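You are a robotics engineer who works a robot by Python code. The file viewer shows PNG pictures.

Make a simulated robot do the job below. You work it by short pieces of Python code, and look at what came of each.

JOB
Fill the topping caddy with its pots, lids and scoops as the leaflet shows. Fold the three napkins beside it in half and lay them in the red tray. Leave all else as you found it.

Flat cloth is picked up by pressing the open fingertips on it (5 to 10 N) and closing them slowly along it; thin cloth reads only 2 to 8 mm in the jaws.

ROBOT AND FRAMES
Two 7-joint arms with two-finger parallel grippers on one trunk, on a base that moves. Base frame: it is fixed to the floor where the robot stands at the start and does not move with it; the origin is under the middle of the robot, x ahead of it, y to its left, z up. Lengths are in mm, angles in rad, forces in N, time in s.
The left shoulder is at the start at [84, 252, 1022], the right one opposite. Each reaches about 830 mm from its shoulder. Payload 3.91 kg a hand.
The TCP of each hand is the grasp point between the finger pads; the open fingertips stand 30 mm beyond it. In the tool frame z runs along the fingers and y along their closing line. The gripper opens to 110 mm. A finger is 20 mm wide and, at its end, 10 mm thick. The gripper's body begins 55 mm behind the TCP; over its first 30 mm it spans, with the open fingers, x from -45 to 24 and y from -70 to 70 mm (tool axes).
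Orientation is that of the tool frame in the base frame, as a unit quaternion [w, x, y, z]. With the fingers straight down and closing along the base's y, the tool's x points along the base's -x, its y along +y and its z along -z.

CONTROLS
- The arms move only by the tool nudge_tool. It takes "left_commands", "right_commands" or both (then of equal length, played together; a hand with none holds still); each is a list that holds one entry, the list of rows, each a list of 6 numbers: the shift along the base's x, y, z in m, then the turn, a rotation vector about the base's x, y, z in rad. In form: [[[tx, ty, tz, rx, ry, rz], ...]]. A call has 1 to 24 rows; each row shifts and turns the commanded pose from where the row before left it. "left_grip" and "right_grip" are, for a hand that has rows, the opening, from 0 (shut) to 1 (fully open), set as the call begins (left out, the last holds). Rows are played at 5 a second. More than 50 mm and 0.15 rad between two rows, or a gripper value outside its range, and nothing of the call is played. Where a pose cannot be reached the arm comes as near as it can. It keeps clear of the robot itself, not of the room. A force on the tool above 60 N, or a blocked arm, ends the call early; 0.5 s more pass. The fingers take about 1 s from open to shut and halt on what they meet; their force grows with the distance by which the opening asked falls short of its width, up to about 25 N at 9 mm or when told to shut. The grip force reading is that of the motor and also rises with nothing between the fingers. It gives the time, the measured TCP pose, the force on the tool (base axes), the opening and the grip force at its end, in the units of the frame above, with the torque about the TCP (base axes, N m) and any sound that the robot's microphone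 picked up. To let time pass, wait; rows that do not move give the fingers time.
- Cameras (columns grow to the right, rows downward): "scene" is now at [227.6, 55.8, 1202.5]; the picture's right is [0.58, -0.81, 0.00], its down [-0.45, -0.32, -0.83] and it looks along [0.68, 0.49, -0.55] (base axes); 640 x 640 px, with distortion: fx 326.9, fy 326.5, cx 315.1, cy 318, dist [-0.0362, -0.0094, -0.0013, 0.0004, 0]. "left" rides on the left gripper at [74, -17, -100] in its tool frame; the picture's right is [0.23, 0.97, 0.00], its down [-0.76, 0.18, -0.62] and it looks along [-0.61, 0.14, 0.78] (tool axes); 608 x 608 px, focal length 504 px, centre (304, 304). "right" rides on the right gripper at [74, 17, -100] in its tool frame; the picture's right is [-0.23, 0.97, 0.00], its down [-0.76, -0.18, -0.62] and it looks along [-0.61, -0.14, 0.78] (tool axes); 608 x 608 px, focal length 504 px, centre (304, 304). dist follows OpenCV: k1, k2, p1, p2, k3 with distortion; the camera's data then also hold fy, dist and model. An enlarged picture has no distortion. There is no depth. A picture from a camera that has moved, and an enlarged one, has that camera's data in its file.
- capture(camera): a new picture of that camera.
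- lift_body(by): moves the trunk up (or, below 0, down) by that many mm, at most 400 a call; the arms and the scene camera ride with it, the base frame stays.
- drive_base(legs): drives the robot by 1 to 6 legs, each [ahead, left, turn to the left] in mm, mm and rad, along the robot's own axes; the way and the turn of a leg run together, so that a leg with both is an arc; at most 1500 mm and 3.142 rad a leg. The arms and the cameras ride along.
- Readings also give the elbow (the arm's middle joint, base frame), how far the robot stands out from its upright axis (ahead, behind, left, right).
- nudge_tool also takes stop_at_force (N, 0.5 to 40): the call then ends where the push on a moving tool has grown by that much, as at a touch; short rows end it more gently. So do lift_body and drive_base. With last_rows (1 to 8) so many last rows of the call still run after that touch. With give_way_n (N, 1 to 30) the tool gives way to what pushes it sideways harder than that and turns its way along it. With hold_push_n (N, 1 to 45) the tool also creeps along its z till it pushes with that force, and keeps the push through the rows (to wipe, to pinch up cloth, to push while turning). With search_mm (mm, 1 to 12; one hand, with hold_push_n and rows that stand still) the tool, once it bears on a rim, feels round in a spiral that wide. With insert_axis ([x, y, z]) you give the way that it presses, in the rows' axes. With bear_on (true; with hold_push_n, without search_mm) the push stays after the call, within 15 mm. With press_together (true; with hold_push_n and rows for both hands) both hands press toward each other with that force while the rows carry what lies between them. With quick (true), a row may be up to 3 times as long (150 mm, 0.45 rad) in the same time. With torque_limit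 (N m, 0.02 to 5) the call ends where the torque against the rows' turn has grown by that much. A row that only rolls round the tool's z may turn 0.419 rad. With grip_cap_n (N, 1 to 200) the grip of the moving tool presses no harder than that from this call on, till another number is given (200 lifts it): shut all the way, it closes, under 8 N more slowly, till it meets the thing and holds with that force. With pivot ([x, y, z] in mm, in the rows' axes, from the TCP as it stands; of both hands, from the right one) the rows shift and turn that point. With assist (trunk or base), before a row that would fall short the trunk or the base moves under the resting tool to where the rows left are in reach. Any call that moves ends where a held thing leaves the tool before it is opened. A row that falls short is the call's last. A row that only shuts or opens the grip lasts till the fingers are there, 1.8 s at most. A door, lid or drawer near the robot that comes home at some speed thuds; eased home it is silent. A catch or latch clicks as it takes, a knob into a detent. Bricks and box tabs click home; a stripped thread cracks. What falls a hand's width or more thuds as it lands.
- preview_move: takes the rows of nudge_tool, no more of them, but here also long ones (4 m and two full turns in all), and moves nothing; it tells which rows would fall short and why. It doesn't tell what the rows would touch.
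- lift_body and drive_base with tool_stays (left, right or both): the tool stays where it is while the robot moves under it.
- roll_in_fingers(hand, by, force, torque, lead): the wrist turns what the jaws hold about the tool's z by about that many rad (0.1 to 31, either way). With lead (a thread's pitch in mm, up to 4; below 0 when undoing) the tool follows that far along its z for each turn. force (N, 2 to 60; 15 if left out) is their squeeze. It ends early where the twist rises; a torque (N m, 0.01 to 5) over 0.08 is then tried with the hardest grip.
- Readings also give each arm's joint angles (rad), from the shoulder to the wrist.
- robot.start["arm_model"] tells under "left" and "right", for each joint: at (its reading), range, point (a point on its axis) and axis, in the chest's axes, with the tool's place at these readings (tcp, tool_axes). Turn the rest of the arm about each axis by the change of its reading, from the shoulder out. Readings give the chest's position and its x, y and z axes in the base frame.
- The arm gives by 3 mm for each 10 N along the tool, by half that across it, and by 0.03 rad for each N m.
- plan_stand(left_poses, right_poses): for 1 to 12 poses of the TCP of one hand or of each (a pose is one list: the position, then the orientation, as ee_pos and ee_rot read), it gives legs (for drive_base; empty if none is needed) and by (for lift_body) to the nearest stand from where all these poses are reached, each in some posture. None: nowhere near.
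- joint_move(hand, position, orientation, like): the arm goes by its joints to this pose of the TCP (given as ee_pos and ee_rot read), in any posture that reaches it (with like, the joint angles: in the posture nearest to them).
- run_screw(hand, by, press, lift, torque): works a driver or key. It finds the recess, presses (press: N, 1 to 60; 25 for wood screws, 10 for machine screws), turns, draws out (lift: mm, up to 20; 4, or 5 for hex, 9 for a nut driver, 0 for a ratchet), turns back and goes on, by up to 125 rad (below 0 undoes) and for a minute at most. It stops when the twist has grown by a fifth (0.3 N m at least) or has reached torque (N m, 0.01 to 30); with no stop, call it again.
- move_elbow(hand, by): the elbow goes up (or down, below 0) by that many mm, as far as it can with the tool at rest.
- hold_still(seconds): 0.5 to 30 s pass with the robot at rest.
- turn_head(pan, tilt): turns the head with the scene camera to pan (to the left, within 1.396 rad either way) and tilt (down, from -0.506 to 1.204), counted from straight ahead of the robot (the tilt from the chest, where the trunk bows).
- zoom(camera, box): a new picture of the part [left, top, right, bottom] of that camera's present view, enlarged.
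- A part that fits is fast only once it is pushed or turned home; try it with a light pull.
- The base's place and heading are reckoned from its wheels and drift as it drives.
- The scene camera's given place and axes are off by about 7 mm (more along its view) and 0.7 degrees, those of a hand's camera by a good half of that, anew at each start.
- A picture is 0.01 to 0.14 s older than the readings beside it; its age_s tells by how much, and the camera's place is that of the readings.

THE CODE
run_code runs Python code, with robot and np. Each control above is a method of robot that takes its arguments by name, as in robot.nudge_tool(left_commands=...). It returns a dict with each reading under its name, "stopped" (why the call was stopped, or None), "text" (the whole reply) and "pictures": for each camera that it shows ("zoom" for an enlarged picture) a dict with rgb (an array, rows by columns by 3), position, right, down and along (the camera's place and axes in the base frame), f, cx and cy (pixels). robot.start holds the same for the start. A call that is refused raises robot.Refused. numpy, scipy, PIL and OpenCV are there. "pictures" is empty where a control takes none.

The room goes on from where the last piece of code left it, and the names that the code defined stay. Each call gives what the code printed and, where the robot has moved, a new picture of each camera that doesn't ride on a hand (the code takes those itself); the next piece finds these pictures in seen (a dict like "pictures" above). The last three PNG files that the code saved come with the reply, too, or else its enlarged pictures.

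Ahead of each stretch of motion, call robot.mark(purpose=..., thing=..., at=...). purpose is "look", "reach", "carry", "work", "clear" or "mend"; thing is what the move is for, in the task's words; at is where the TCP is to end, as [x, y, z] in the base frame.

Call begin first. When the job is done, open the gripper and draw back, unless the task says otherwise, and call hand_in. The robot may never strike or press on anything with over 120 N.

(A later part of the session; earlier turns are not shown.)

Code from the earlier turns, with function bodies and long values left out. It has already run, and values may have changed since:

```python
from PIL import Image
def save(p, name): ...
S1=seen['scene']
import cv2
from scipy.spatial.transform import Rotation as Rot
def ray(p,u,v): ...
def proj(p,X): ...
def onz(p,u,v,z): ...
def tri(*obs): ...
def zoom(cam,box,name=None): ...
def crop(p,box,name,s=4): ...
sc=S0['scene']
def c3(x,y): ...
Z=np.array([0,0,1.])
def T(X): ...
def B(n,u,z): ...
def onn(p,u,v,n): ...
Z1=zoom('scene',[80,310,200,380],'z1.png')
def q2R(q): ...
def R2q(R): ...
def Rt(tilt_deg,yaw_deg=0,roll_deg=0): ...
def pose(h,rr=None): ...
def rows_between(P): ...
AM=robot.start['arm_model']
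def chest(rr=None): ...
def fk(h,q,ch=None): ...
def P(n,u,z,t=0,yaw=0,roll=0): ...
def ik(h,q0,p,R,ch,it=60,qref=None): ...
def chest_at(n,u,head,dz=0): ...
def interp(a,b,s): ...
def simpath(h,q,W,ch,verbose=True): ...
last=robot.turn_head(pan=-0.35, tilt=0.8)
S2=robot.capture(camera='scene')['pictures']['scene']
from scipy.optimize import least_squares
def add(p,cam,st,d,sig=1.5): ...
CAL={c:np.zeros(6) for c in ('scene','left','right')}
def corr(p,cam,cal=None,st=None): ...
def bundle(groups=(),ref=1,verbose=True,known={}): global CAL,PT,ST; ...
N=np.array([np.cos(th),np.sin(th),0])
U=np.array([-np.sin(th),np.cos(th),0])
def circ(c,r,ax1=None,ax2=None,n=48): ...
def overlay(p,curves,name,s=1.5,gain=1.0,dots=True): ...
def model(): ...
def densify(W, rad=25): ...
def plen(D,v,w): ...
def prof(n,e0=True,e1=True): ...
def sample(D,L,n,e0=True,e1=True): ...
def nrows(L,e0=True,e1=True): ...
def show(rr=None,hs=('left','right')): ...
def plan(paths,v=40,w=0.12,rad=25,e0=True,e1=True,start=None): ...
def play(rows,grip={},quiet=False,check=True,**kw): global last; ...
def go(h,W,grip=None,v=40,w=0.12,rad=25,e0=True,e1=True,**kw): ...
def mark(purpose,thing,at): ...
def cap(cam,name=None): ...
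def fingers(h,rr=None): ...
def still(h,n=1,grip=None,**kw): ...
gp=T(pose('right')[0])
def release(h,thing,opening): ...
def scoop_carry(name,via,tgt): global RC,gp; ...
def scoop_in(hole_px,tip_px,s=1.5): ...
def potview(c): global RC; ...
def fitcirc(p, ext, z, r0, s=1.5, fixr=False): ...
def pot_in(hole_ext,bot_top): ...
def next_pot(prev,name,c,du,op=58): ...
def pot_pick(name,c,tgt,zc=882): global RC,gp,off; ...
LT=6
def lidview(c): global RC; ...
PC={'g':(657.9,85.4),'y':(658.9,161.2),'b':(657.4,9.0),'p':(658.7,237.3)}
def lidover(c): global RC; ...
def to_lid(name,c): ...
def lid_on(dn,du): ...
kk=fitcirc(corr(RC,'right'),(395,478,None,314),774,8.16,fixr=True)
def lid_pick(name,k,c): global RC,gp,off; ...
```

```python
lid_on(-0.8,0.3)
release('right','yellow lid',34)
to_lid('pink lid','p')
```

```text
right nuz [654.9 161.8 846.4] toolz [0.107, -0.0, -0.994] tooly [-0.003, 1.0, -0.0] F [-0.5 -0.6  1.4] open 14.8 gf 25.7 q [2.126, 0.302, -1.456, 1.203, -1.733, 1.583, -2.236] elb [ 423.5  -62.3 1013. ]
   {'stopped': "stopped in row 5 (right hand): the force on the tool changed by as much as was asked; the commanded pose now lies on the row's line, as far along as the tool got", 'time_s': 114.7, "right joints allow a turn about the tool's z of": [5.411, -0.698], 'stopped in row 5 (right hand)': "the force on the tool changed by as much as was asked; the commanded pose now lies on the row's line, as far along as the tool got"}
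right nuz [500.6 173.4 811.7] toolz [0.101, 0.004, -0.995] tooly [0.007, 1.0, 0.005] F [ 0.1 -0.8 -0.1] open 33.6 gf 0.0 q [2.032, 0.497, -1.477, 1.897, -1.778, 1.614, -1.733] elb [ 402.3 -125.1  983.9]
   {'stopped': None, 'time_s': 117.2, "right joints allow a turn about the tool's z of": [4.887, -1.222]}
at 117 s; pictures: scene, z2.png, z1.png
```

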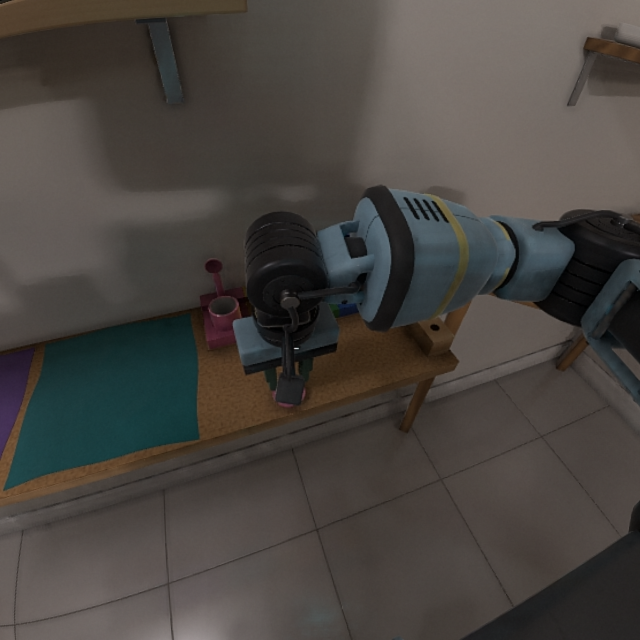

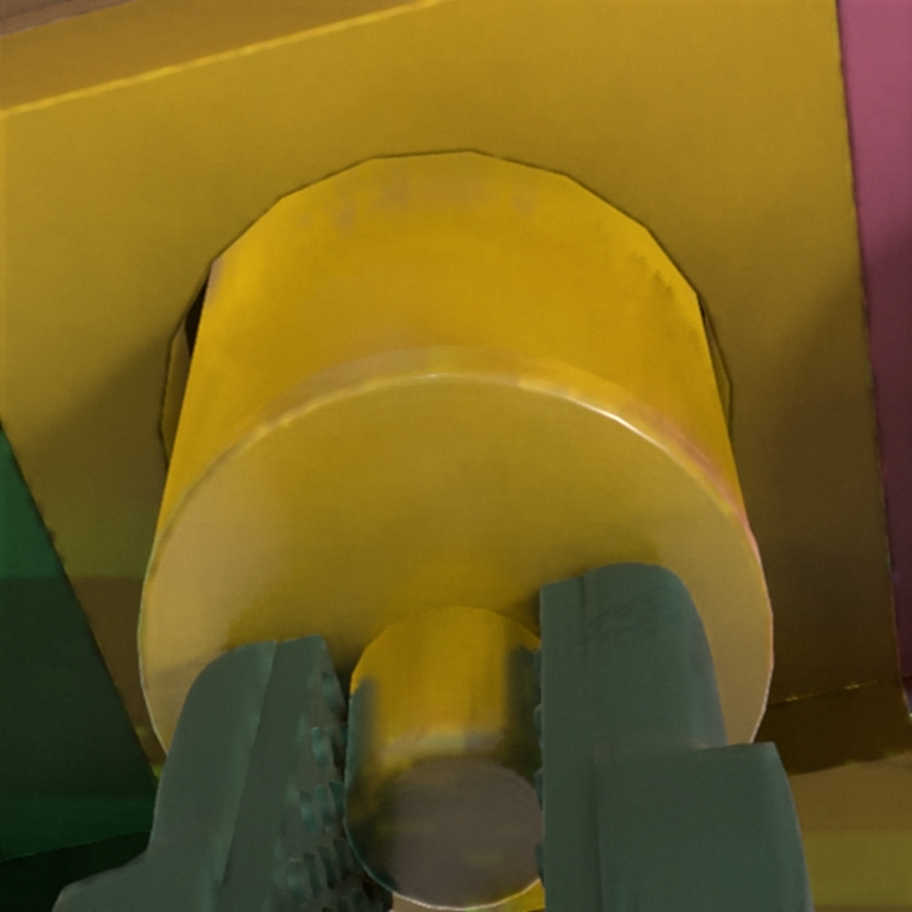

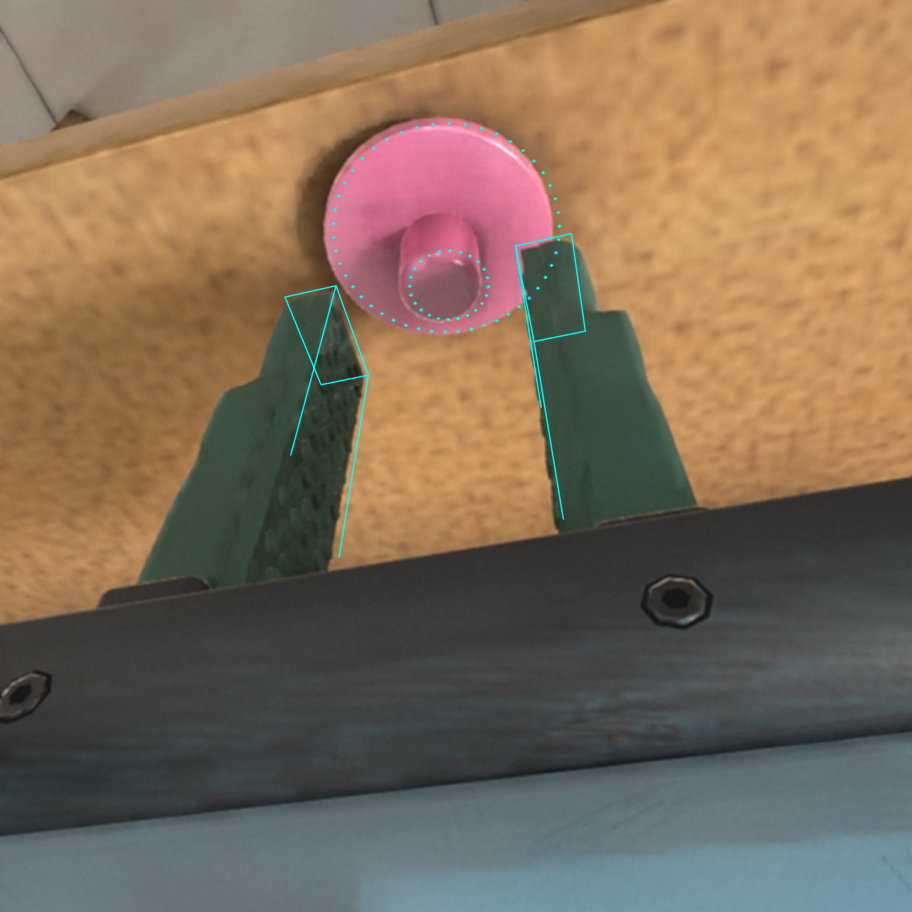

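```python
kk=fitcirc(corr(RC,'right'),(398,482,None,321),774,8.16,fixr=True)
lid_pick('pink lid',kk,'p')
```

```text
circle [502.48, 174.45, 8.16] res [ 0.2 -0.2 -0.   0. ]
right nuz [501.  175.4 792.4] toolz [0.108, -0.006, -0.994] tooly [-0.003, 1.0, -0.007] F [-0.1 -0.6  0. ] open 14.8 gf 24.8 q [2.004, 0.487, -1.504, 1.888, -1.822, 1.593, -1.738] elb [ 401.9 -121.8  975. ]
   {'stopped': None, 'time_s': 119.0, "right joints allow a turn about the tool's z of": [4.887, -1.222]}
right nuz [656.5 236.5 858.2] toolz [0.103, 0.004, -0.995] tooly [-0.003, 1.0, 0.004] F [-0.3 -0.6 -0.3] open 14.8 gf 24.9 q [2.15, 0.087, -1.442, 1.004, -1.738, 1.602, -2.22] elb [ 429.6    8.4 1021. ]
   {'stopped': None, 'time_s': 121.3, "right joints allow a turn about the tool's z of": [5.236, -0.698]}
at 121 s; pictures: scene, z1.png
```

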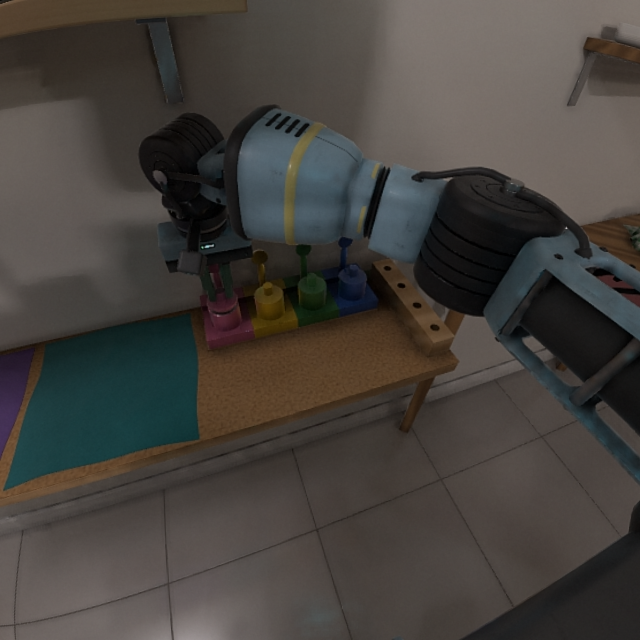

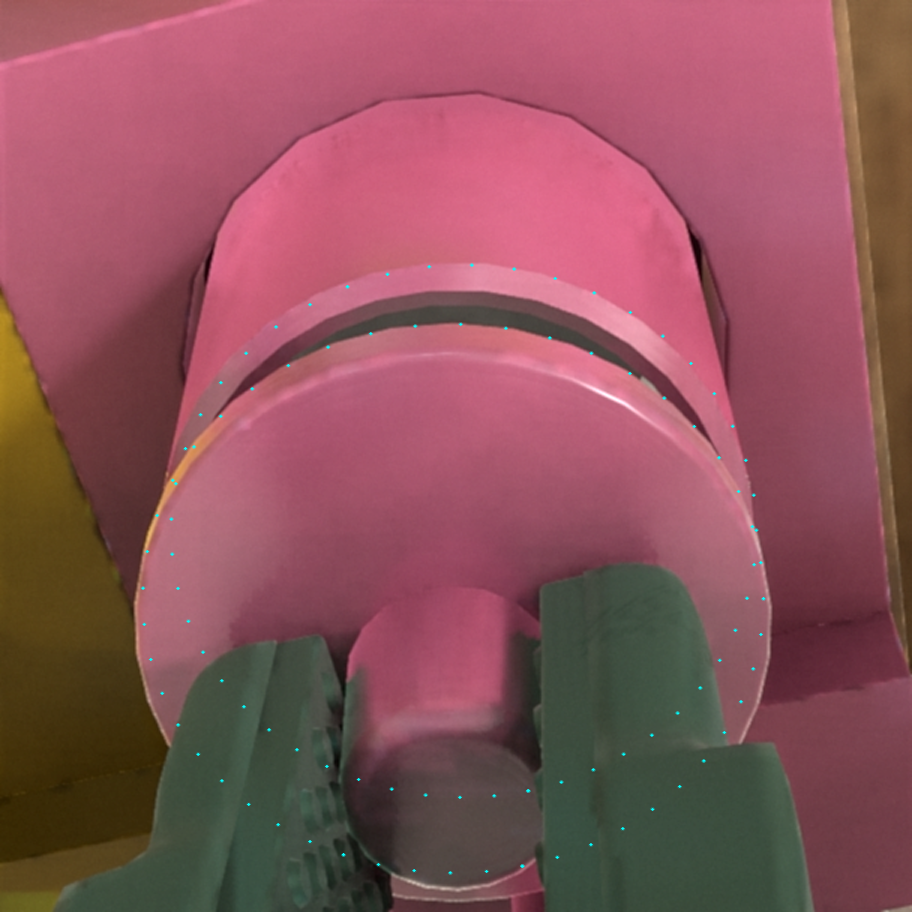

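```python
rows=[list(map(float,B(0.5,0.4,-3)/1000))+[0,0,0]]+[[0,0,-0.005,0,0,0]]*4
play({'right':rows},stop_at_force=10)
overlay(zoom('right',[170,20,410,260]),[],'z2.png',gain=1.5)
assert T(pose('right')[0])[2]<849
release('right','pink lid',34)
p=T(pose('right')[0])
mark('clear','pink lid',B(470,237,900))
go('right',[(B(p[0],p[1],890),Rt(LT)),(B(450,237,900),Rt(LT))],rad=20,v=40)
zoom('scene',[190,220,400,370],'z1.png');
mark('look','red tray',pose('right')[0])
last=robot.turn_head(pan=0.75, tilt=0.3)
S3=cap('scene')
```

```text
right nuz [657.  237.3 847.3] toolz [0.109, -0.0, -0.994] tooly [-0.003, 1.0, -0.001] F [-0.  -0.4  1.5] open 14.8 gf 25.2 q [2.135, 0.086, -1.452, 1.004, -1.751, 1.583, -2.218] elb [ 429.8    9.5 1015.2]
   {'stopped': "stopped in row 5 (right hand): the force on the tool changed by as much as was asked; the commanded pose now lies on the row's line, as far along as the tool got", 'time_s': 122.9, "right joints allow a turn about the tool's z of": [5.236, -0.698], 'stopped in row 5 (right hand)': "the force on the tool changed by as much as was asked; the commanded pose now lies on the row's line, as far along as the tool got"}
right nuz [450.3 236.3 900. ] toolz [0.109, 0.002, -0.994] tooly [-0.003, 1.0, 0.001] F [ 0.  -0.3  0. ] open 33.6 gf 0.0 q [2.225, 0.323, -1.428, 1.937, -1.576, 1.707, -1.515] elb [ 421.7  -70.1 1045.9]
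   {'stopped': None, 'time_s': 125.6, "right joints allow a turn about the tool's z of": [4.538, -1.396]}
at 127 s; pictures: scene, z2.png, z1.png
```

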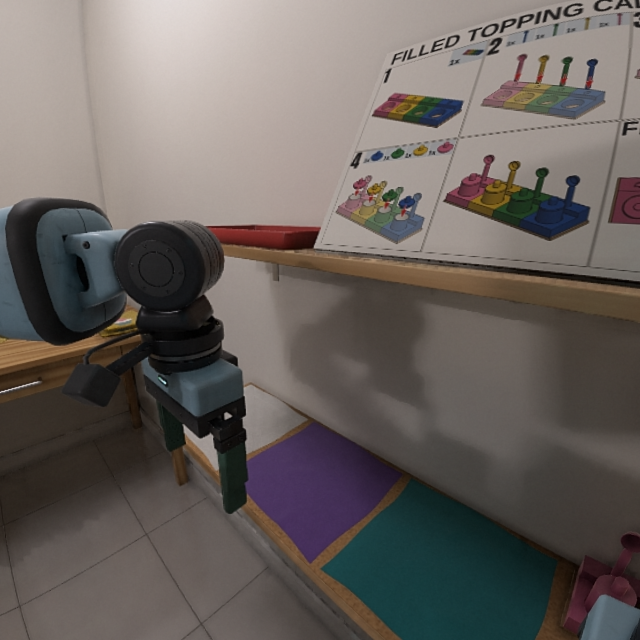

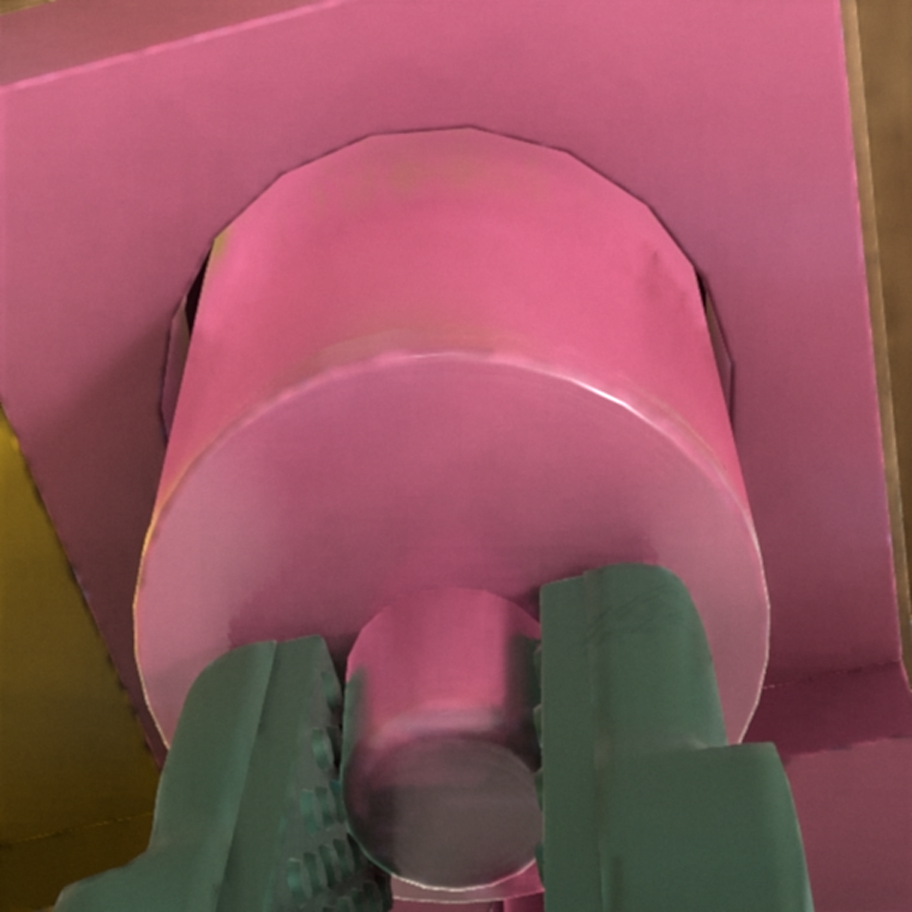

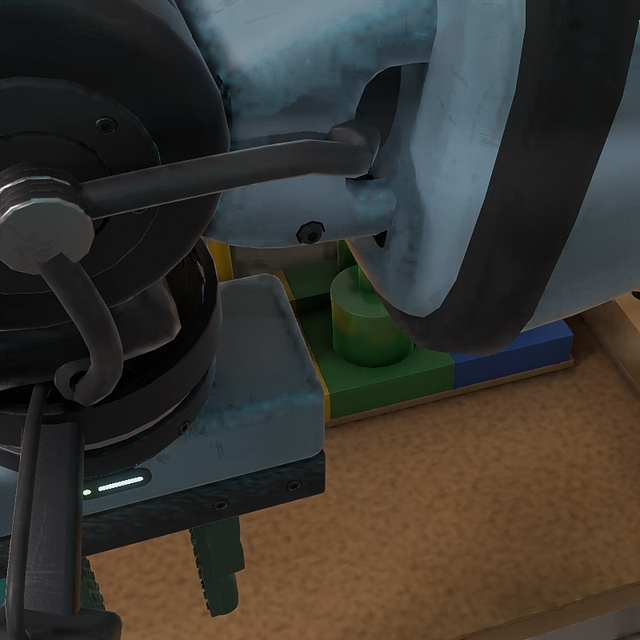

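```python
ZT1=zoom('scene',[195,180,345,330],'z1.png')
ZT2=zoom('scene',[150,370,420,640],'z2.png')
RC=cap('right','z3.png')
s=corr(S3,'scene'); print(T(s['position']))
```

```text
[ 237.6  336.6 1229. ]
at 127 s; pictures: z1.png, z2.png, z3.png
```

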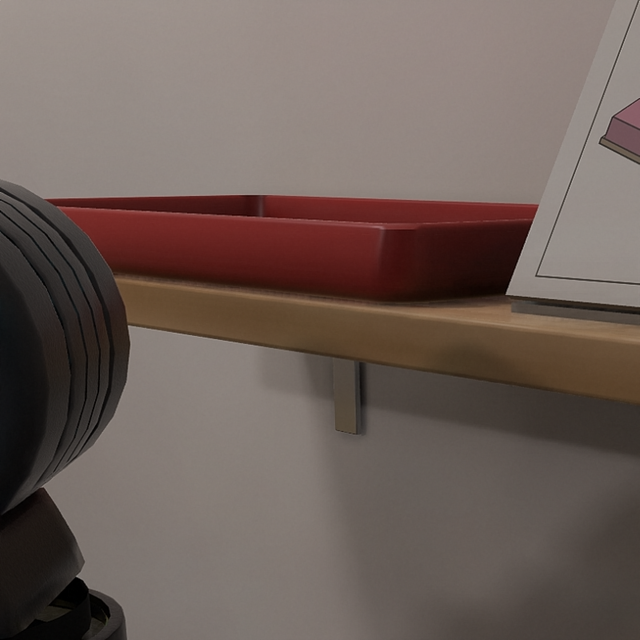

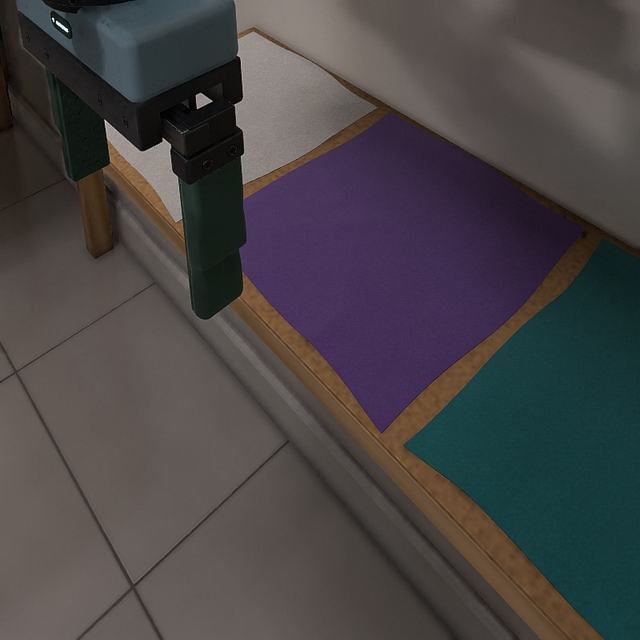

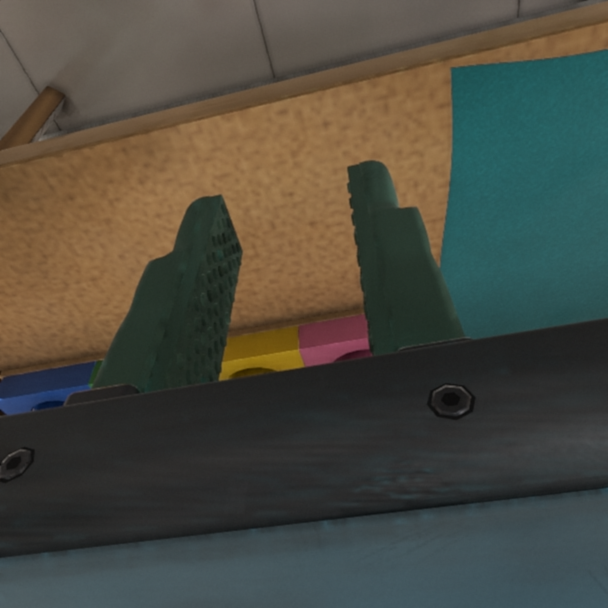

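```python
a=corr(Z1,'scene',st=ST[0]); b=corr(ZT1,'scene'); s1=corr(S1,'scene',st=ST[0]); s0=corr(sc,'scene',st=ST[0]); s2=corr(S2,'scene'); s3=corr(S3,'scene')
def tt(*o): X,e=tri(*o); return T(X),e
print('tray near front top',tt((a,345,296),(b,395,228)))
print('tray far back top',tt((a,470,263),(b,255,196)))
print('shelf corner bottom',tt((s1,394,415),(s2,246,8),(s0,245,141)))
print('shelf corner top',tt((s1,395,399),(s0,245,116)))
print('bracket bottom',tt((s1,421,432),(s2,175,102),(s0,290,191)))
print('leaflet top left',tt((s1,240,233),(s3,386,53)))
for nn in (500,510,520):
    print(nn,'tray nf top',T(onn(b,395,228,nn)),'bot',T(onn(b,392,301,nn)),'far front top',T(onn(a,155,277,nn)),'leaf',T(onn(b,506,295,nn-5)),'shelf far',T(onn(a,115,323,nn-15)))
print('tray far back', [T(onn(b,255,196,nn)) for nn in (690,710,725)], 'bracket',T(onn(b,346,433,733)))
def topview(p,z,n0,n1,u0,u1,sc_=2):
    nn=np.arange(n1,n0,-1/sc_); uu=np.arange(u1,u0,-1/sc_)
    NN,UU=np.meshgrid(nn,uu,indexing='ij'); X=NN[...,None]*N+UU[...,None]*U+z*Z
    uv=proj(p,X.reshape(-1,3)).reshape(*NN.shape,2).astype(np.float32)-0.5
    return cv2.remap(p['rgb'],uv[...,0],uv[...,1],cv2.INTER_CUBIC)
def topsave(p,z,n0,n1,u0,u1,name,sc_=2,gain=1.5,step=50,pts=()):
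    im=np.clip(topview(p,z,n0,n1,u0,u1,sc_)*float(gain),0,255).astype(np.uint8).copy()
    for n in range(int(np.ceil(n0/step)*step),int(n1),step):
        y=int((n1-n)*sc_); cv2.line(im,(0,y),(12,y),(255,255,0),1); cv2.putText(im,str(n),(14,y+4),0,0.4,(255,255,0),1)
        for u in range(int(np.ceil(u0/step)*step),int(u1),step):
            cv2.drawMarker(im,(int((u1-u)*sc_),y),(255,255,0),cv2.MARKER_CROSS,5,1)
    for u in range(int(np.ceil(u0/step)*step),int(u1),step):
        x=int((u1-u)*sc_); cv2.putText(im,str(u),(x-12,12),0,0.4,(255,255,0),1)
    for q in pts: cv2.circle(im,(int((u1-q[1])*sc_),int((n1-q[0])*sc_)),4,(255,0,0),1)
    Image.fromarray(im).save(name)
topsave(s3,745.2,440,760,250,1120,'z1.png',1.3)
topsave(corr(ZT2,'scene'),745.2,440,760,250,1120,'z2.png',1.3)
```

```text
tray near front top (array([ 461.6,  592. , 1217.8]), array([4.2, 4.2]))
tray far back top (array([ 666.1,  930.3, 1212.2]), array([0.7, 0.7]))
shelf corner bottom (array([ 523.8,  177.3, 1167.4]), array([0.4, 0.2, 0.4]))
shelf corner top (array([ 516.5,  171.7, 1186. ]), array([1.6, 1.6]))
bracket bottom (array([ 743.4,  237.6, 1076.6]), array([1.7, 0.7, 1.3]))
leaflet top left (array([ 690.7,  637.8, 1453.1]), array([0.1, 0.1]))
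500 tray nf top [ 500.   635.3 1211. ] bot [ 500.   637.1 1190.9] far front top [ 500.   882.7 1214.3] leaf [ 495.   587.2 1196.3] shelf far [ 485.   884.2 1194.5]
510 tray nf top [ 510.   646.7 1210.4] bot [ 510.   648.6 1189.5] far front top [ 510.   914.2 1212.5] leaf [ 505.   596.9 1195. ] shelf far [ 495.   917.6 1191.9]
520 tray nf top [ 520.   658.  1209.7] bot [ 520.  660. 1188.] far front top [ 520.   945.8 1210.8] leaf [ 515.   606.6 1193.7] shelf far [ 505.   951.1 1189.3]
tray far back [array([ 690. ,  963.3, 1210.5]), array([ 710. ,  991. , 1209.6]), array([ 725. , 1011.8, 1209. ])] bracket [ 733.   946.1 1079.8]
at 127 s; pictures: z1.png, z2.png
```

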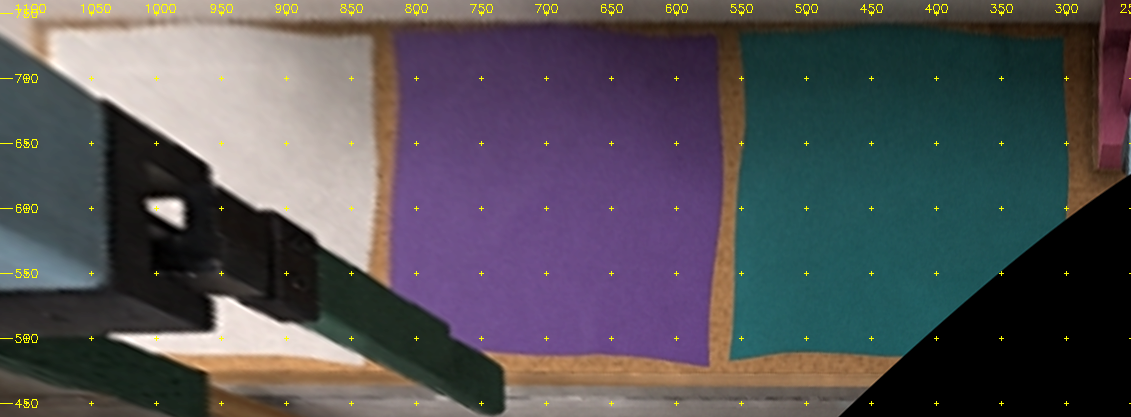

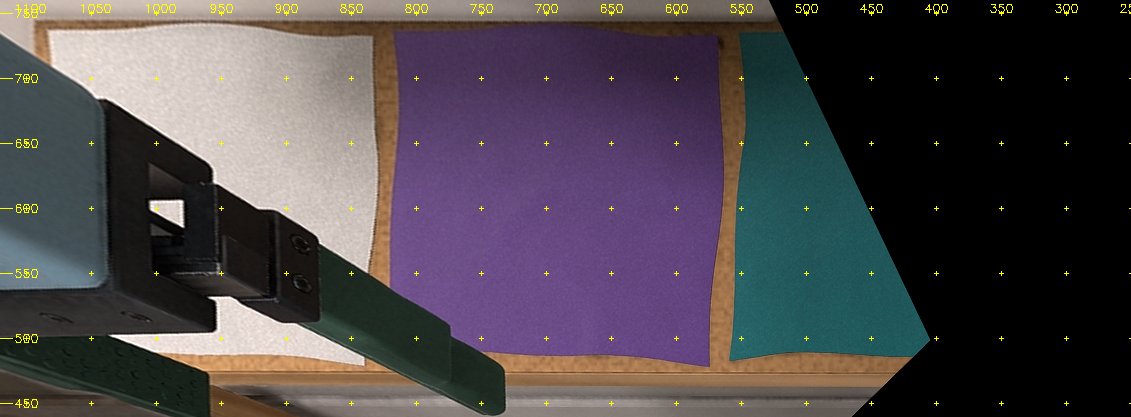

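```python
def Rc(tilt=0,yaw=-90): return Rot.from_rotvec(-U*np.radians(tilt))*Rt(0,yaw)
print('room corner',T(onn(s1,70,300,745)),T(onn(s3,100,200,745)))
print('desk leg foot',T(onz(s1,66,533,0)),T(onz(s3,135,425,0)),'table leg',T(onz(s3,183,482,0)),T(onz(s1,103,592,0)))
for z in (740,780): print('desk front top edge',T(onz(s3,0,377,z)),T(onz(s3,140,335,z)))
print(last['chest position'],last['chest axes'],last['robot x, y, heading'],last['trunk travel left (down, up)'],last['stands out'])
ch=chest_at(30,428,0.268)
for h,yaw,du in (('right',-90,-107),('left',-90,107),('left',90,107)):
    print(h,yaw)
    q=np.array(last[h+'_joint angles']); p,R,_,_=fk(h,q,ch)
    W=[(p,R),(B(430,428+du,870),Rc(0,yaw)),(B(610,428+du,830),Rc(0,yaw)),(B(610,428+du,775),Rc(0,yaw)),(B(570,428+du,870),Rc(0,yaw)),(B(440,428+du,920),Rc(15,yaw)),(B(450,428+du,1130),Rc(25,yaw)),(B(660,428+du,1130),Rc(30,yaw)),(B(600,428+du,1000),Rc(35,yaw))]
    simpath(h,q,W,ch)
```

```text
room corner [ 745.  2294.4 1357.1] [ 745.  2427.7 1318.6]
desk leg foot [ 695.5 2292.1    0. ] [ 691.4 2312.8    0. ] table leg [ 697.6 1662.8    0. ] [ 694.6 1669.8    0. ]
desk front top edge [ 180.1 1698.1  740. ] [ 657.3 1789.5  740. ]
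desk front top edge [ 184.8 1586.7  780. ] [ 623.  1670.6  780. ]
[5.1, 264.5, 1035.6] [[0.7915, 0.2324, -0.5652], [-0.2817, 0.9595, 0.0], [0.5423, 0.1592, 0.8249]] [-58.6, 246.9, 0.289] [-285.0, 230.0] [490.0, 320.0, 630.0, 390.0]
right -90
[430. 321. 870.] err 0.0 [ 2.16  0.59 -1.43  2.18 -1.5   1.69  0.02] elb [ 406.8   15.6 1022.8] wr [ 430.   321.1 1060. ]
[610. 321. 830.] err 0.0 [ 2.11  0.41 -1.49  1.46 -1.63  1.63 -0.53] elb [ 430.3   70.6 1005.2] wr [ 610.   321.1 1020. ]
[610. 321. 775.] err 0.0 [ 2.03  0.41 -1.53  1.44 -1.7   1.54 -0.53] elb [428.2  72.1 978.3] wr [610.  321.1 965. ]
[570. 321. 870.] err 0.0 [ 2.17  0.47 -1.45  1.64 -1.57  1.69 -0.4 ] elb [ 423.8   51.7 1023.8] wr [ 570.   321.1 1060. ]
[440. 321. 920.] err 0.0 [ 2.29  0.59 -1.39  2.28 -1.6   1.72  0.1 ] elb [ 404.4   15.8 1060.4] wr [ 390.9  321.1 1103.6]
[ 450.  321. 1130.] err 0.0 [ 2.74  0.53 -1.26  1.96 -1.32  1.87 -0.08] elb [ 363.7   33.1 1191.4] wr [ 369.7  321.1 1302.2]
[ 660.  321. 1130.] err 0.0 [ 2.57  0.33 -1.32  1.29 -1.75  1.74 -0.64] elb [ 410.3   94.9 1152.6] wr [ 565.   321.1 1294.6]
[ 600.  321. 1000.] err 0.0 [ 2.36  0.53 -1.38  1.88 -1.93  1.65 -0.27] elb [ 409.3   32.6 1082.8] wr [ 491.   321.1 1155.7]
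left -90
[430. 535. 870.] err 0.0 [-0.75  2.55  1.47  2.18  1.73 -1.48 -0.  ] elb [ 400.   841.4 1081.9] wr [ 430.  535. 1060.]
[610. 535. 830.] err 73.0 [-0.92  2.57  1.48  1.51  1.62 -1.51 -0.45] elb [ 408.8  836.2 1034.9] wr [ 616.1  608.  1019. ]
[610. 535. 775.] err 73.9 [-1.15  2.57  1.67  1.51  1.41 -1.56 -0.5 ] elb [404.8 836.2 972. ] wr [612.1 607.6 964.3]
[570. 535. 870.] err 42.7 [-0.93  2.57  1.63  1.66  1.61 -1.64 -0.35] elb [ 408.8  836.1 1035.5] wr [ 577.8  579.2 1061.7]
[440. 535. 920.] err 0.0 [-0.47  2.56  1.35  2.28  1.67 -1.38  0.09] elb [ 375.1  838.6 1156.7] wr [ 390.8  535.  1103.5]
[ 450.  535. 1130.] err 4.3 [-0.11  2.57  1.53  1.96  1.97 -1.61 -0.17] elb [ 307.2  836.1 1245.2] wr [ 371.   539.7 1303.1]
[ 660.  535. 1130.] err 99.9 [-0.41  2.57  1.53  1.38  1.61 -1.56 -0.5 ] elb [ 364.5  836.1 1178. ] wr [ 569.1  636.  1293.7]
[ 600.  535. 1000.] err 14.6 [-0.6   2.57  1.53  1.89  1.33 -1.49 -0.21] elb [ 389.7  836.1 1127.2] wr [ 494.6  547.3 1156. ]
left 90
[430. 535. 870.] err 12.9 [-0.45  2.57  1.15  2.18  1.88 -1.21  3.  ] elb [ 375.5  838.3 1156.2] wr [ 437.6  550.6 1063.4]
[610. 535. 830.] err 73.4 [-1.04  2.57  1.67  1.51  1.5  -1.62  2.69] elb [ 408.5  836.2 1003.5] wr [ 616.4  608.7 1019.5]
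[610. 535. 775.] err 73.6 [-1.01  2.57  1.46  1.52  1.53 -1.44  2.65] elb [ 408.6  836.2 1005.7] wr [611.5 607.4 964.2]
[570. 535. 870.] err 42.1 [-0.91  2.57  1.61  1.66  1.62 -1.62  2.78] elb [ 408.6  836.1 1039.4] wr [ 577.4  578.7 1062.2]
[440. 535. 920.] err 22.2 [-0.16  2.57  1.03  2.26  1.83 -1.08  3.  ] elb [ 327.6  839.6 1222.9] wr [ 404.7  561.2 1114.3]
[ 450.  535. 1130.] err 3.7 [-0.14  2.57  1.57  1.96  1.96 -1.64  2.98] elb [ 313.   836.1 1240. ] wr [ 370.4  539.4 1303. ]
[ 660.  535. 1130.] err 100.0 [-0.41  2.57  1.53  1.38  1.61 -1.56  2.64] elb [ 364.5  836.1 1178.1] wr [ 569.1  636.  1293.7]
[ 600.  535. 1000.] err 14.4 [-0.6   2.57  1.53  1.89  1.33 -1.49  2.93] elb [ 389.7  836.1 1127.4] wr [ 494.6  547.2 1156. ]
at 127 s; pictures: none, as the robot has not moved
```

```python
ch=chest()
q0=np.array(last['left_joint angles'])
rng=np.random.default_rng(0)
lo,hi=np.array(AM['left']['range']).T
for tgt in (B(380,613,930),):
  for yaw in (-90,90):
    sols=[]
    for i in range(25):
        s=np.array([2.2,0.8,rng.choice([-1.5,1.5]),2.1,rng.choice([-1.5,1.5]),rng.choice([-1.6,1.6]),0])+rng.normal(size=7)*0.2
        q,e,pts=ik('left',np.clip(s,lo,hi),tgt,Rc(0,yaw),ch,it=100)
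        if e<0.5 and (fk('left',q,ch)[1]*Rc(0,yaw).inv()).magnitude()<0.01: sols.append((q,T(pts[3])))
    for q,el in sols[:8]: print(yaw,np.array2string(q,precision=2),el)
```

```text
-90 [ 2.82  1.37 -1.93  2.27 -1.3   1.7   2.45] [ 163.3  827.7 1072.6]
-90 [ 2.26  1.37 -1.33  2.27  1.8  -1.81 -0.67] [ 173.8  828.2 1040. ]
-90 [ 2.29  1.38 -1.35  2.27 -1.34  1.81  2.47] [ 173.3  828.3 1041.3]
-90 [ 2.19  1.37 -1.24  2.27  1.8  -1.83 -0.66] [ 175.4  828.  1035.2]
-90 [ 1.68  1.28 -0.67  2.27  1.75 -1.98 -0.63] [192.1 821.4 991.5]
-90 [ 2.43  1.38 -1.51  2.27 -1.33  1.78  2.47] [ 170.6  828.5 1049.5]
-90 [ 2.64  1.38 -1.74  2.27 -1.31  1.74  2.46] [ 166.7  828.3 1061.7]
-90 [ 1.71  1.29 -0.71  2.27  1.75 -1.97 -0.63] [190.2 822.5 996.1]
90 [ 1.94  1.34 -0.97  2.27  1.78 -1.89  2.49] [ 181.8  826.3 1017.7]
90 [ 1.63  1.26 -0.61  2.27  1.74 -2.01  2.52] [194.6 819.9 985.5]
90 [ 1.64  1.27 -0.62  2.27 -1.4   2.   -0.62] [194.2 820.2 986.5]
90 [ 2.31  1.38 -1.38  2.27 -1.34  1.8  -0.67] [ 172.8  828.4 1042.9]
90 [ 1.68  1.28 -0.67  2.27 -1.4   1.98 -0.63] [192.  821.5 991.7]
90 [ 2.37  1.38 -1.45  2.27 -1.33  1.79 -0.67] [ 171.7  828.4 1046.3]
90 [ 2.24  1.37 -1.3   2.27 -1.34  1.82 -0.66] [ 174.3  828.2 1038.3]
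90 [ 2.13  1.37 -1.18  2.27 -1.35  1.84 -0.66] [ 176.8  827.7 1031.5]
at 127 s; pictures: none, as the robot has not moved
```

```python
tgtL=B(410,535,890)
q1,e,pts=ik('left',[2.2,1.1,-1.4,2.2,1.75,-1.75,-0.5],tgtL,Rc(0,-90),ch,it=100); print(q1.round(2).tolist(),e)
for s in np.linspace(0,1,9):
    p,R,pts,_=fk('left',q0+(q1-q0)*s,ch); print(T(p),'elb',T(pts[3]),'wr',T(pts[5]),'z',T(R.as_matrix()[:,2]).round(2).tolist())
ch2=chest_at(30,428,0.268); q=q1
for s in np.linspace(0,1,6): q,e,pts=ik('left',q,tgtL,Rc(0,-90),chest_at(9+21*s,254+174*s,0.289-0.02*s))
du=107;yaw=-90
W=[(tgtL,Rc(0,-90)),(B(610,428+du,830),Rc(0,yaw)),(B(610,428+du,775),Rc(0,yaw)),(B(570,428+du,870),Rc(0,yaw)),(B(440,428+du,920),Rc(15,yaw)),(B(450,428+du,1130),Rc(25,yaw)),(B(660,428+du,1130),Rc(30,yaw)),(B(600,428+du,1000),Rc(35,yaw))]
simpath('left',q,W,ch2)
print(T(np.r_[last['robot x, y, heading'][:2],0]))
```

```text
[2.18, 1.12, -1.39, 2.26, 1.7, -1.72, -0.44] 0.0004825289691459664
[ 357.4  612.9 1006.7] elb [ 121.6  808.9 1161. ] wr [ 357.8  613.5 1196.7] z [-0.0, -0.0, -1.0]
[352.1 639.3 989.7] elb [  98.9  823.3 1128.2] wr [ 349.5  650.5 1179.3] z [0.01, -0.06, -1.0]
[350.9 650.6 967.3] elb [  90.6  833.3 1091.4] wr [ 346.9  673.9 1155.8] z [0.02, -0.12, -0.99]
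[355.4 647.3 943.6] elb [  96.9  838.5 1055.7] wr [ 351.8  681.5 1130.4] z [0.02, -0.18, -0.98]
[364.8 631.7 922.6] elb [ 116.4  838.8 1026.1] wr [ 363.6  673.1 1108. ] z [0.01, -0.22, -0.98]
[377.  607.5 906.6] elb [ 146.2  834.3 1006.8] wr [ 379.   650.3 1091.7] z [-0.01, -0.23, -0.97]
[389.3 579.7 896.4] elb [ 182.1  825.4 1000.7] wr [ 393.9  616.5 1082.7] z [-0.02, -0.19, -0.98]
[400.3 553.8 891.2] elb [ 219.2  812.5 1009.2] wr [ 404.9  576.2 1079.7] z [-0.02, -0.12, -0.99]
[410. 535. 890.] elb [ 252.6  796.1 1031.8] wr [ 410.   535.  1079.9] z [0.0, -0.0, -1.0]
[610. 535. 830.] err 0.0 [ 2.12  0.41 -1.5   1.46  1.52 -1.61 -0.52] elb [ 430.4  785.7 1008.4] wr [ 610.  535. 1020.]
[610. 535. 775.] err 0.0 [ 2.04  0.41 -1.55  1.44  1.46 -1.53 -0.53] elb [428.6 784.1 981.5] wr [610. 535. 965.]
[570. 535. 870.] err 0.0 [ 2.18  0.47 -1.47  1.64  1.58 -1.68 -0.4 ] elb [ 423.6  804.7 1027.1] wr [ 570.  535. 1060.]
[440. 535. 920.] err 0.0 [ 2.3   0.59 -1.41  2.28  1.54 -1.71  0.11] elb [ 403.4  840.9 1064.3] wr [ 390.8  535.  1103.5]
[ 450.  535. 1130.] err 0.0 [ 2.74  0.53 -1.27  1.96  1.83 -1.87 -0.08] elb [ 362.8  823.3 1192.3] wr [ 369.7  535.  1302.1]
[ 660.  535. 1130.] err 0.0 [ 2.57  0.33 -1.33  1.3   1.4  -1.73 -0.64] elb [ 409.2  761.8 1154.7] wr [ 565.   535.  1294.5]
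[ 600.  535. 1000.] err 0.0 [ 2.37  0.53 -1.4   1.88  1.22 -1.63 -0.26] elb [ 408.1  824.2 1086.7] wr [ 491.   535.  1155.6]
[  8.9 253.6   0. ]
at 127 s; pictures: none, as the robot has not moved
```

```python
mark('reach','teal napkin',tgtL)
last=robot.joint_move(hand='left',position=list(map(float,tgtL)),orientation=list(map(float,R2q(Rc(0,-90)))),like=list(map(float,q1)))
show()
assert not last['stopped']
last=robot.drive_base(legs=[[23,174,-0.021]],tool_stays='both')
show(); print(T(np.r_[last['robot x, y, heading'][:2],0]),last['robot x, y, heading'])
last=robot.turn_head(pan=0.0,tilt=0.85)
S4=cap('scene'); topsave(corr(S4,'scene'),745.2,440,760,200,850,'z1.png',1.5)
```

```text
left nuz [409.9 534.9 889.6] toolz [-0.001, 0.002, -1.0] tooly [1.0, -0.001, -0.001] F [-0.4  0.2 -0.4] open 109.9 gf 0.0 q [2.105, 1.114, -1.312, 2.255, 1.677, -1.745, -0.442] elb [ 254.5  795.1 1023.1]
right nuz [450.6 236.3 899.6] toolz [0.107, 0.002, -0.994] tooly [-0.003, 1.0, 0.002] F [-0.1 -0.4  0.2] open 33.6 gf 0.1 q [2.213, 0.323, -1.428, 1.936, -1.583, 1.707, -1.518] elb [ 420.4  -69.7 1044.8]
   {'stopped': None, 'time_s': 131.5}
left nuz [409.6 530.7 889.8] toolz [0.0, 0.003, -1.0] tooly [1.0, -0.001, 0.0] F [-0.1 -0.1 -0.4] open 109.9 gf 0.0 q [2.164, 0.593, -1.368, 2.239, 1.688, -1.733, 0.086] elb [ 405.3  834.4 1028.1]
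right nuz [450.6 232.2 899.8] toolz [0.106, 0.006, -0.994] tooly [-0.001, 1.0, 0.006] F [-0.1 -0.5  0. ] open 33.6 gf 0.1 q [2.185, 0.853, -1.358, 2.253, -1.529, 1.716, -1.747] elb [ 353.2  -62.8 1034. ]
   {'stopped': None, 'time_s': 135.6}
[ 29.2 421.4   0. ] [-83.4, 414.1, 0.267]
at 137 s; pictures: scene, z1.png
```

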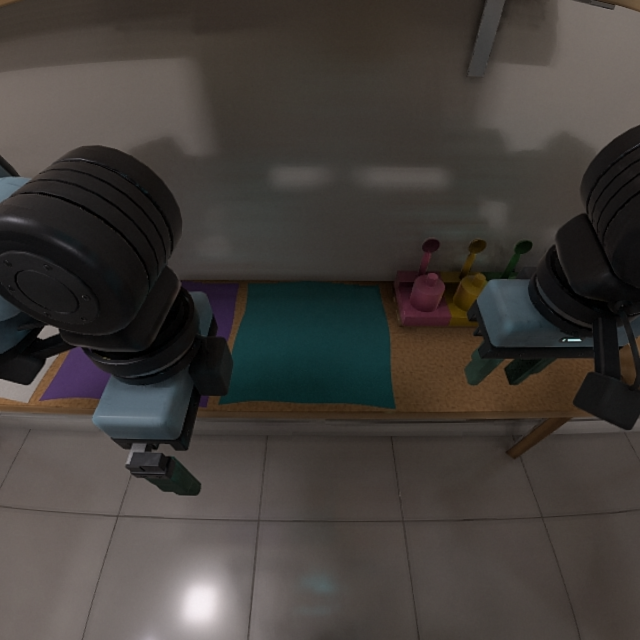

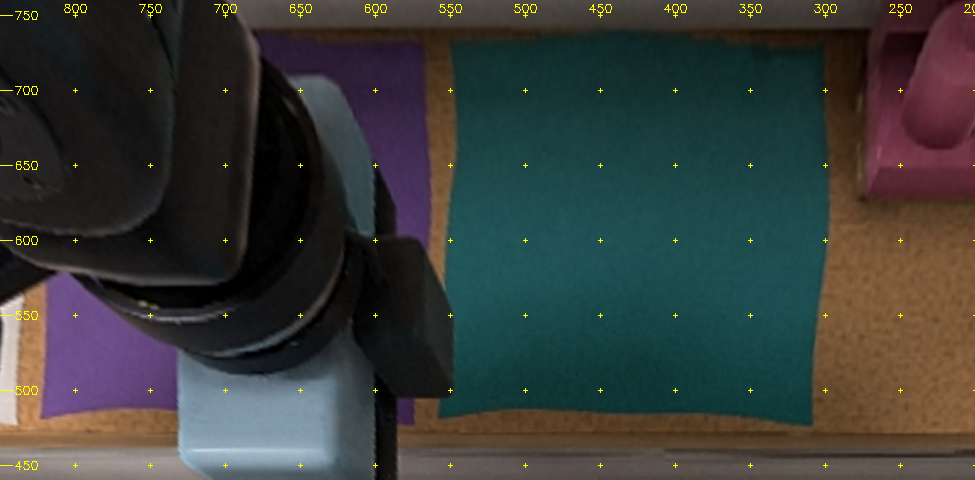

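```python
gl=np.array([607,532.]); gr=np.array([603,318.])
mark('reach','teal napkin',B(*gr,775))
rows=plan({'left':[(B(gl[0]-25,gl[1],850),Rc()),(B(*gl,792),Rc())],'right':[(B(gr[0]-45,gr[1],860),Rc(0,-75)),(B(*gr,792),Rc())]},v=35,w=0.14,rad=30)
play(rows,{'left':44,'right':44})
LC=cap('left'); RC=cap('right')
overlay(corr(LC,'left'),fingers('left'),'z1.png',gain=1.4); overlay(corr(RC,'right'),fingers('right'),'z2.png',gain=1.4)
```

```text
left nuz [606.7 530.9 791.9] toolz [-0.002, 0.006, -1.0] tooly [1.0, -0.001, -0.002] F [-0.6 -0.7  0.3] open 44.4 gf 0.0 q [2.032, 0.415, -1.491, 1.463, 1.44, -1.587, -0.531] elb [426.8 779.8 982.9]
right nuz [603.1 318.3 791.6] toolz [-0.005, -0.006, -1.0] tooly [1.0, -0.001, -0.005] F [ 0.3 -0.4  0.2] open 43.8 gf 0.1 q [2.03, 0.403, -1.489, 1.466, -1.7, 1.59, -0.513] elb [426.8  66.3 981.9]
   {'stopped': None, 'time_s': 140.3, "left joints allow a turn about the tool's z of": [2.443, -3.491], "right joints allow a turn about the tool's z of": [3.491, -2.443]}
at 140 s; pictures: scene, z1.png, z2.png
```

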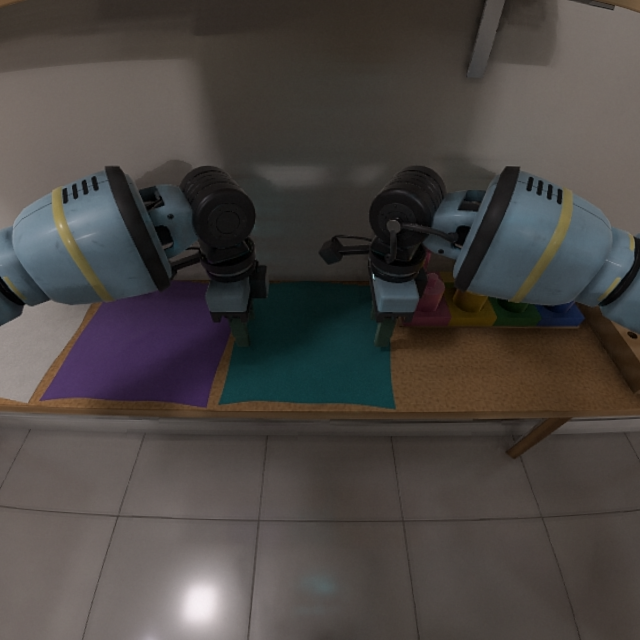

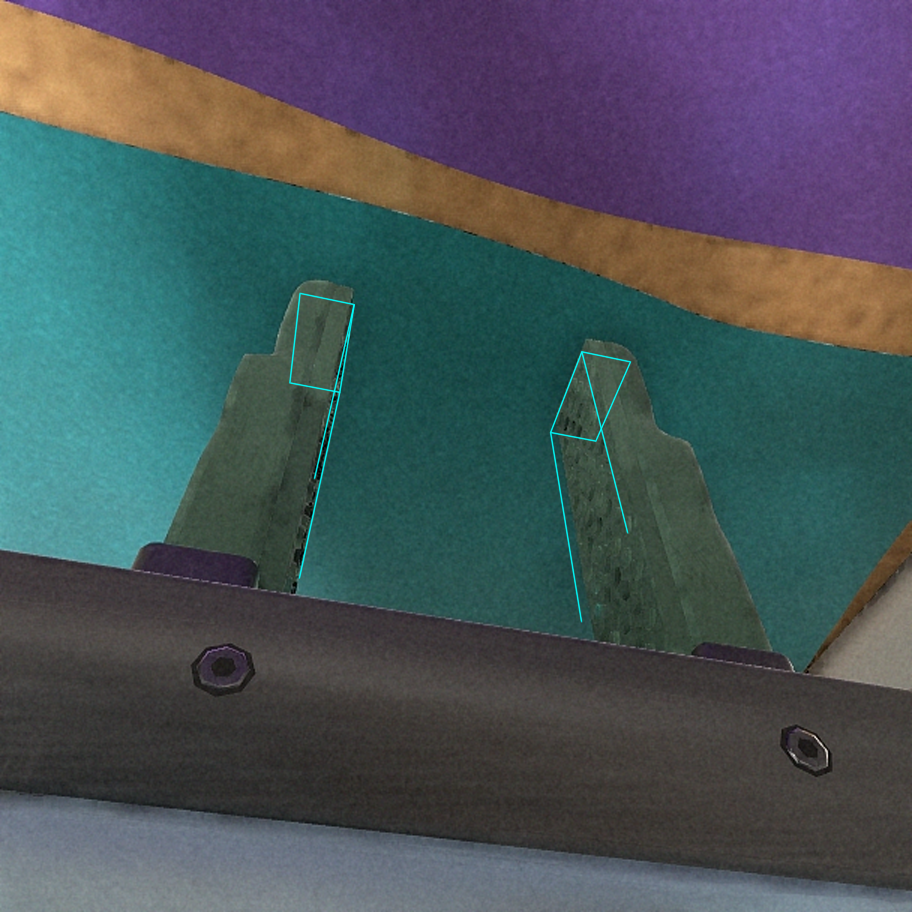

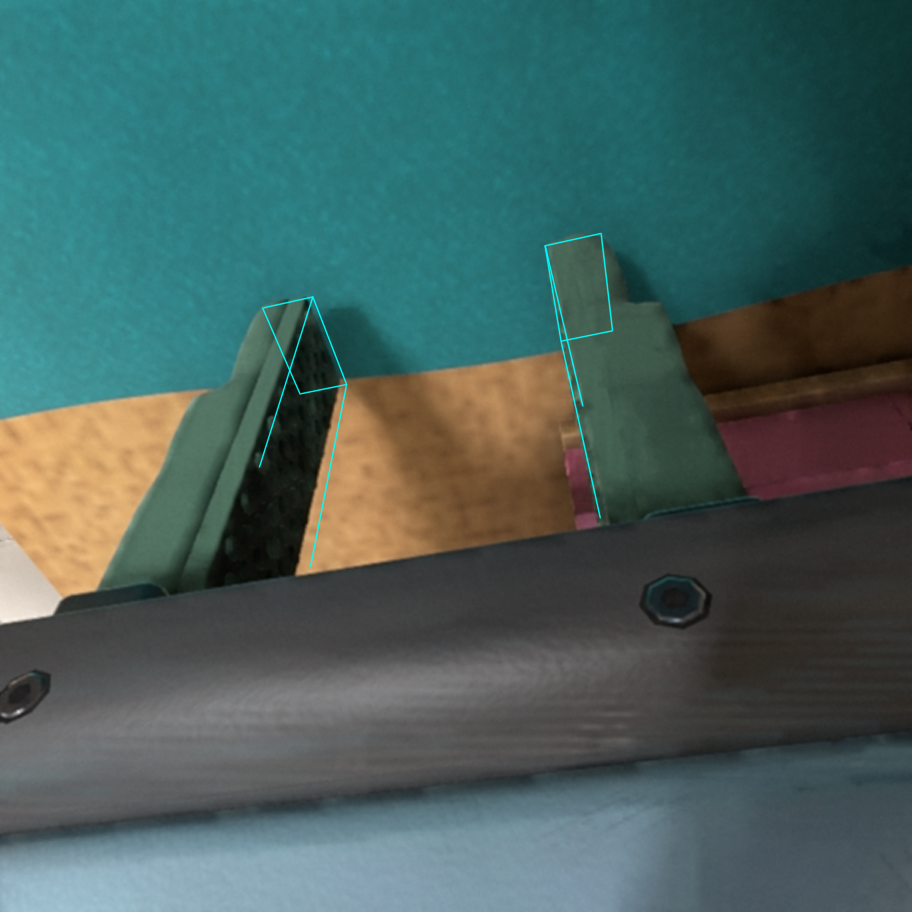

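```python
p,R=pose('left'); o=last['left_opening']/2
Xf=p+R.apply([[9.5,-o,30],[9.5,o,30],[-9.5,o,30]]); uvf=np.array([(352,289),(584,340),(552,428)])/1.5
def f(x):
    cal=dict(CAL); cal['left']=np.r_[x,CAL['left'][3:]]
    return np.r_[(proj(corr(LC,'left',cal),Xf)-uvf).ravel(),(x-CAL['left'][:3])/3]
s=least_squares(f,CAL['left'][:3]); print(s.x,s.fun); CAL['left']=np.r_[s.x,CAL['left'][3:]]
print('left edge',[T(onz(corr(LC,'left'),u/1.5,v/1.5,746)) for u,v in((0,111),(300,187),(500,243),(720,318),(910,355))])
print('right edge',[T(onz(corr(RC,'right'),u/1.5,v/1.5,746)) for u,v in((0,418),(400,375),(560,352),(700,320),(910,266))])
ZS=zoom('scene',[205,265,415,420])
overlay(corr(ZS,'scene'),fingers('left')+fingers('right'),'z1.png',gain=1.8,s=1.8)
topsave(corr(ZS,'scene'),746,450,760,270,590,'z2.png',3,gain=1.8,pts=[gl,gr])
```

```text
[-0.4 -3.8  4.7] [-1.5  2.5  0.4  1.3  1.2 -4.1  0.   0.5  1.6]
left edge [array([519.5, 553. , 746. ]), array([571.9, 551.5, 746. ]), array([610.8, 549.5, 746. ]), array([659.4, 544.1, 746. ]), array([702.8, 545.2, 746. ])]
right edge [array([493.4, 308.2, 746. ]), array([588.5, 298.2, 746. ]), array([624.5, 295.9, 746. ]), array([654.9, 297. , 746. ]), array([696.9, 299.8, 746. ])]
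at 140 s; pictures: z1.png, z2.png
```

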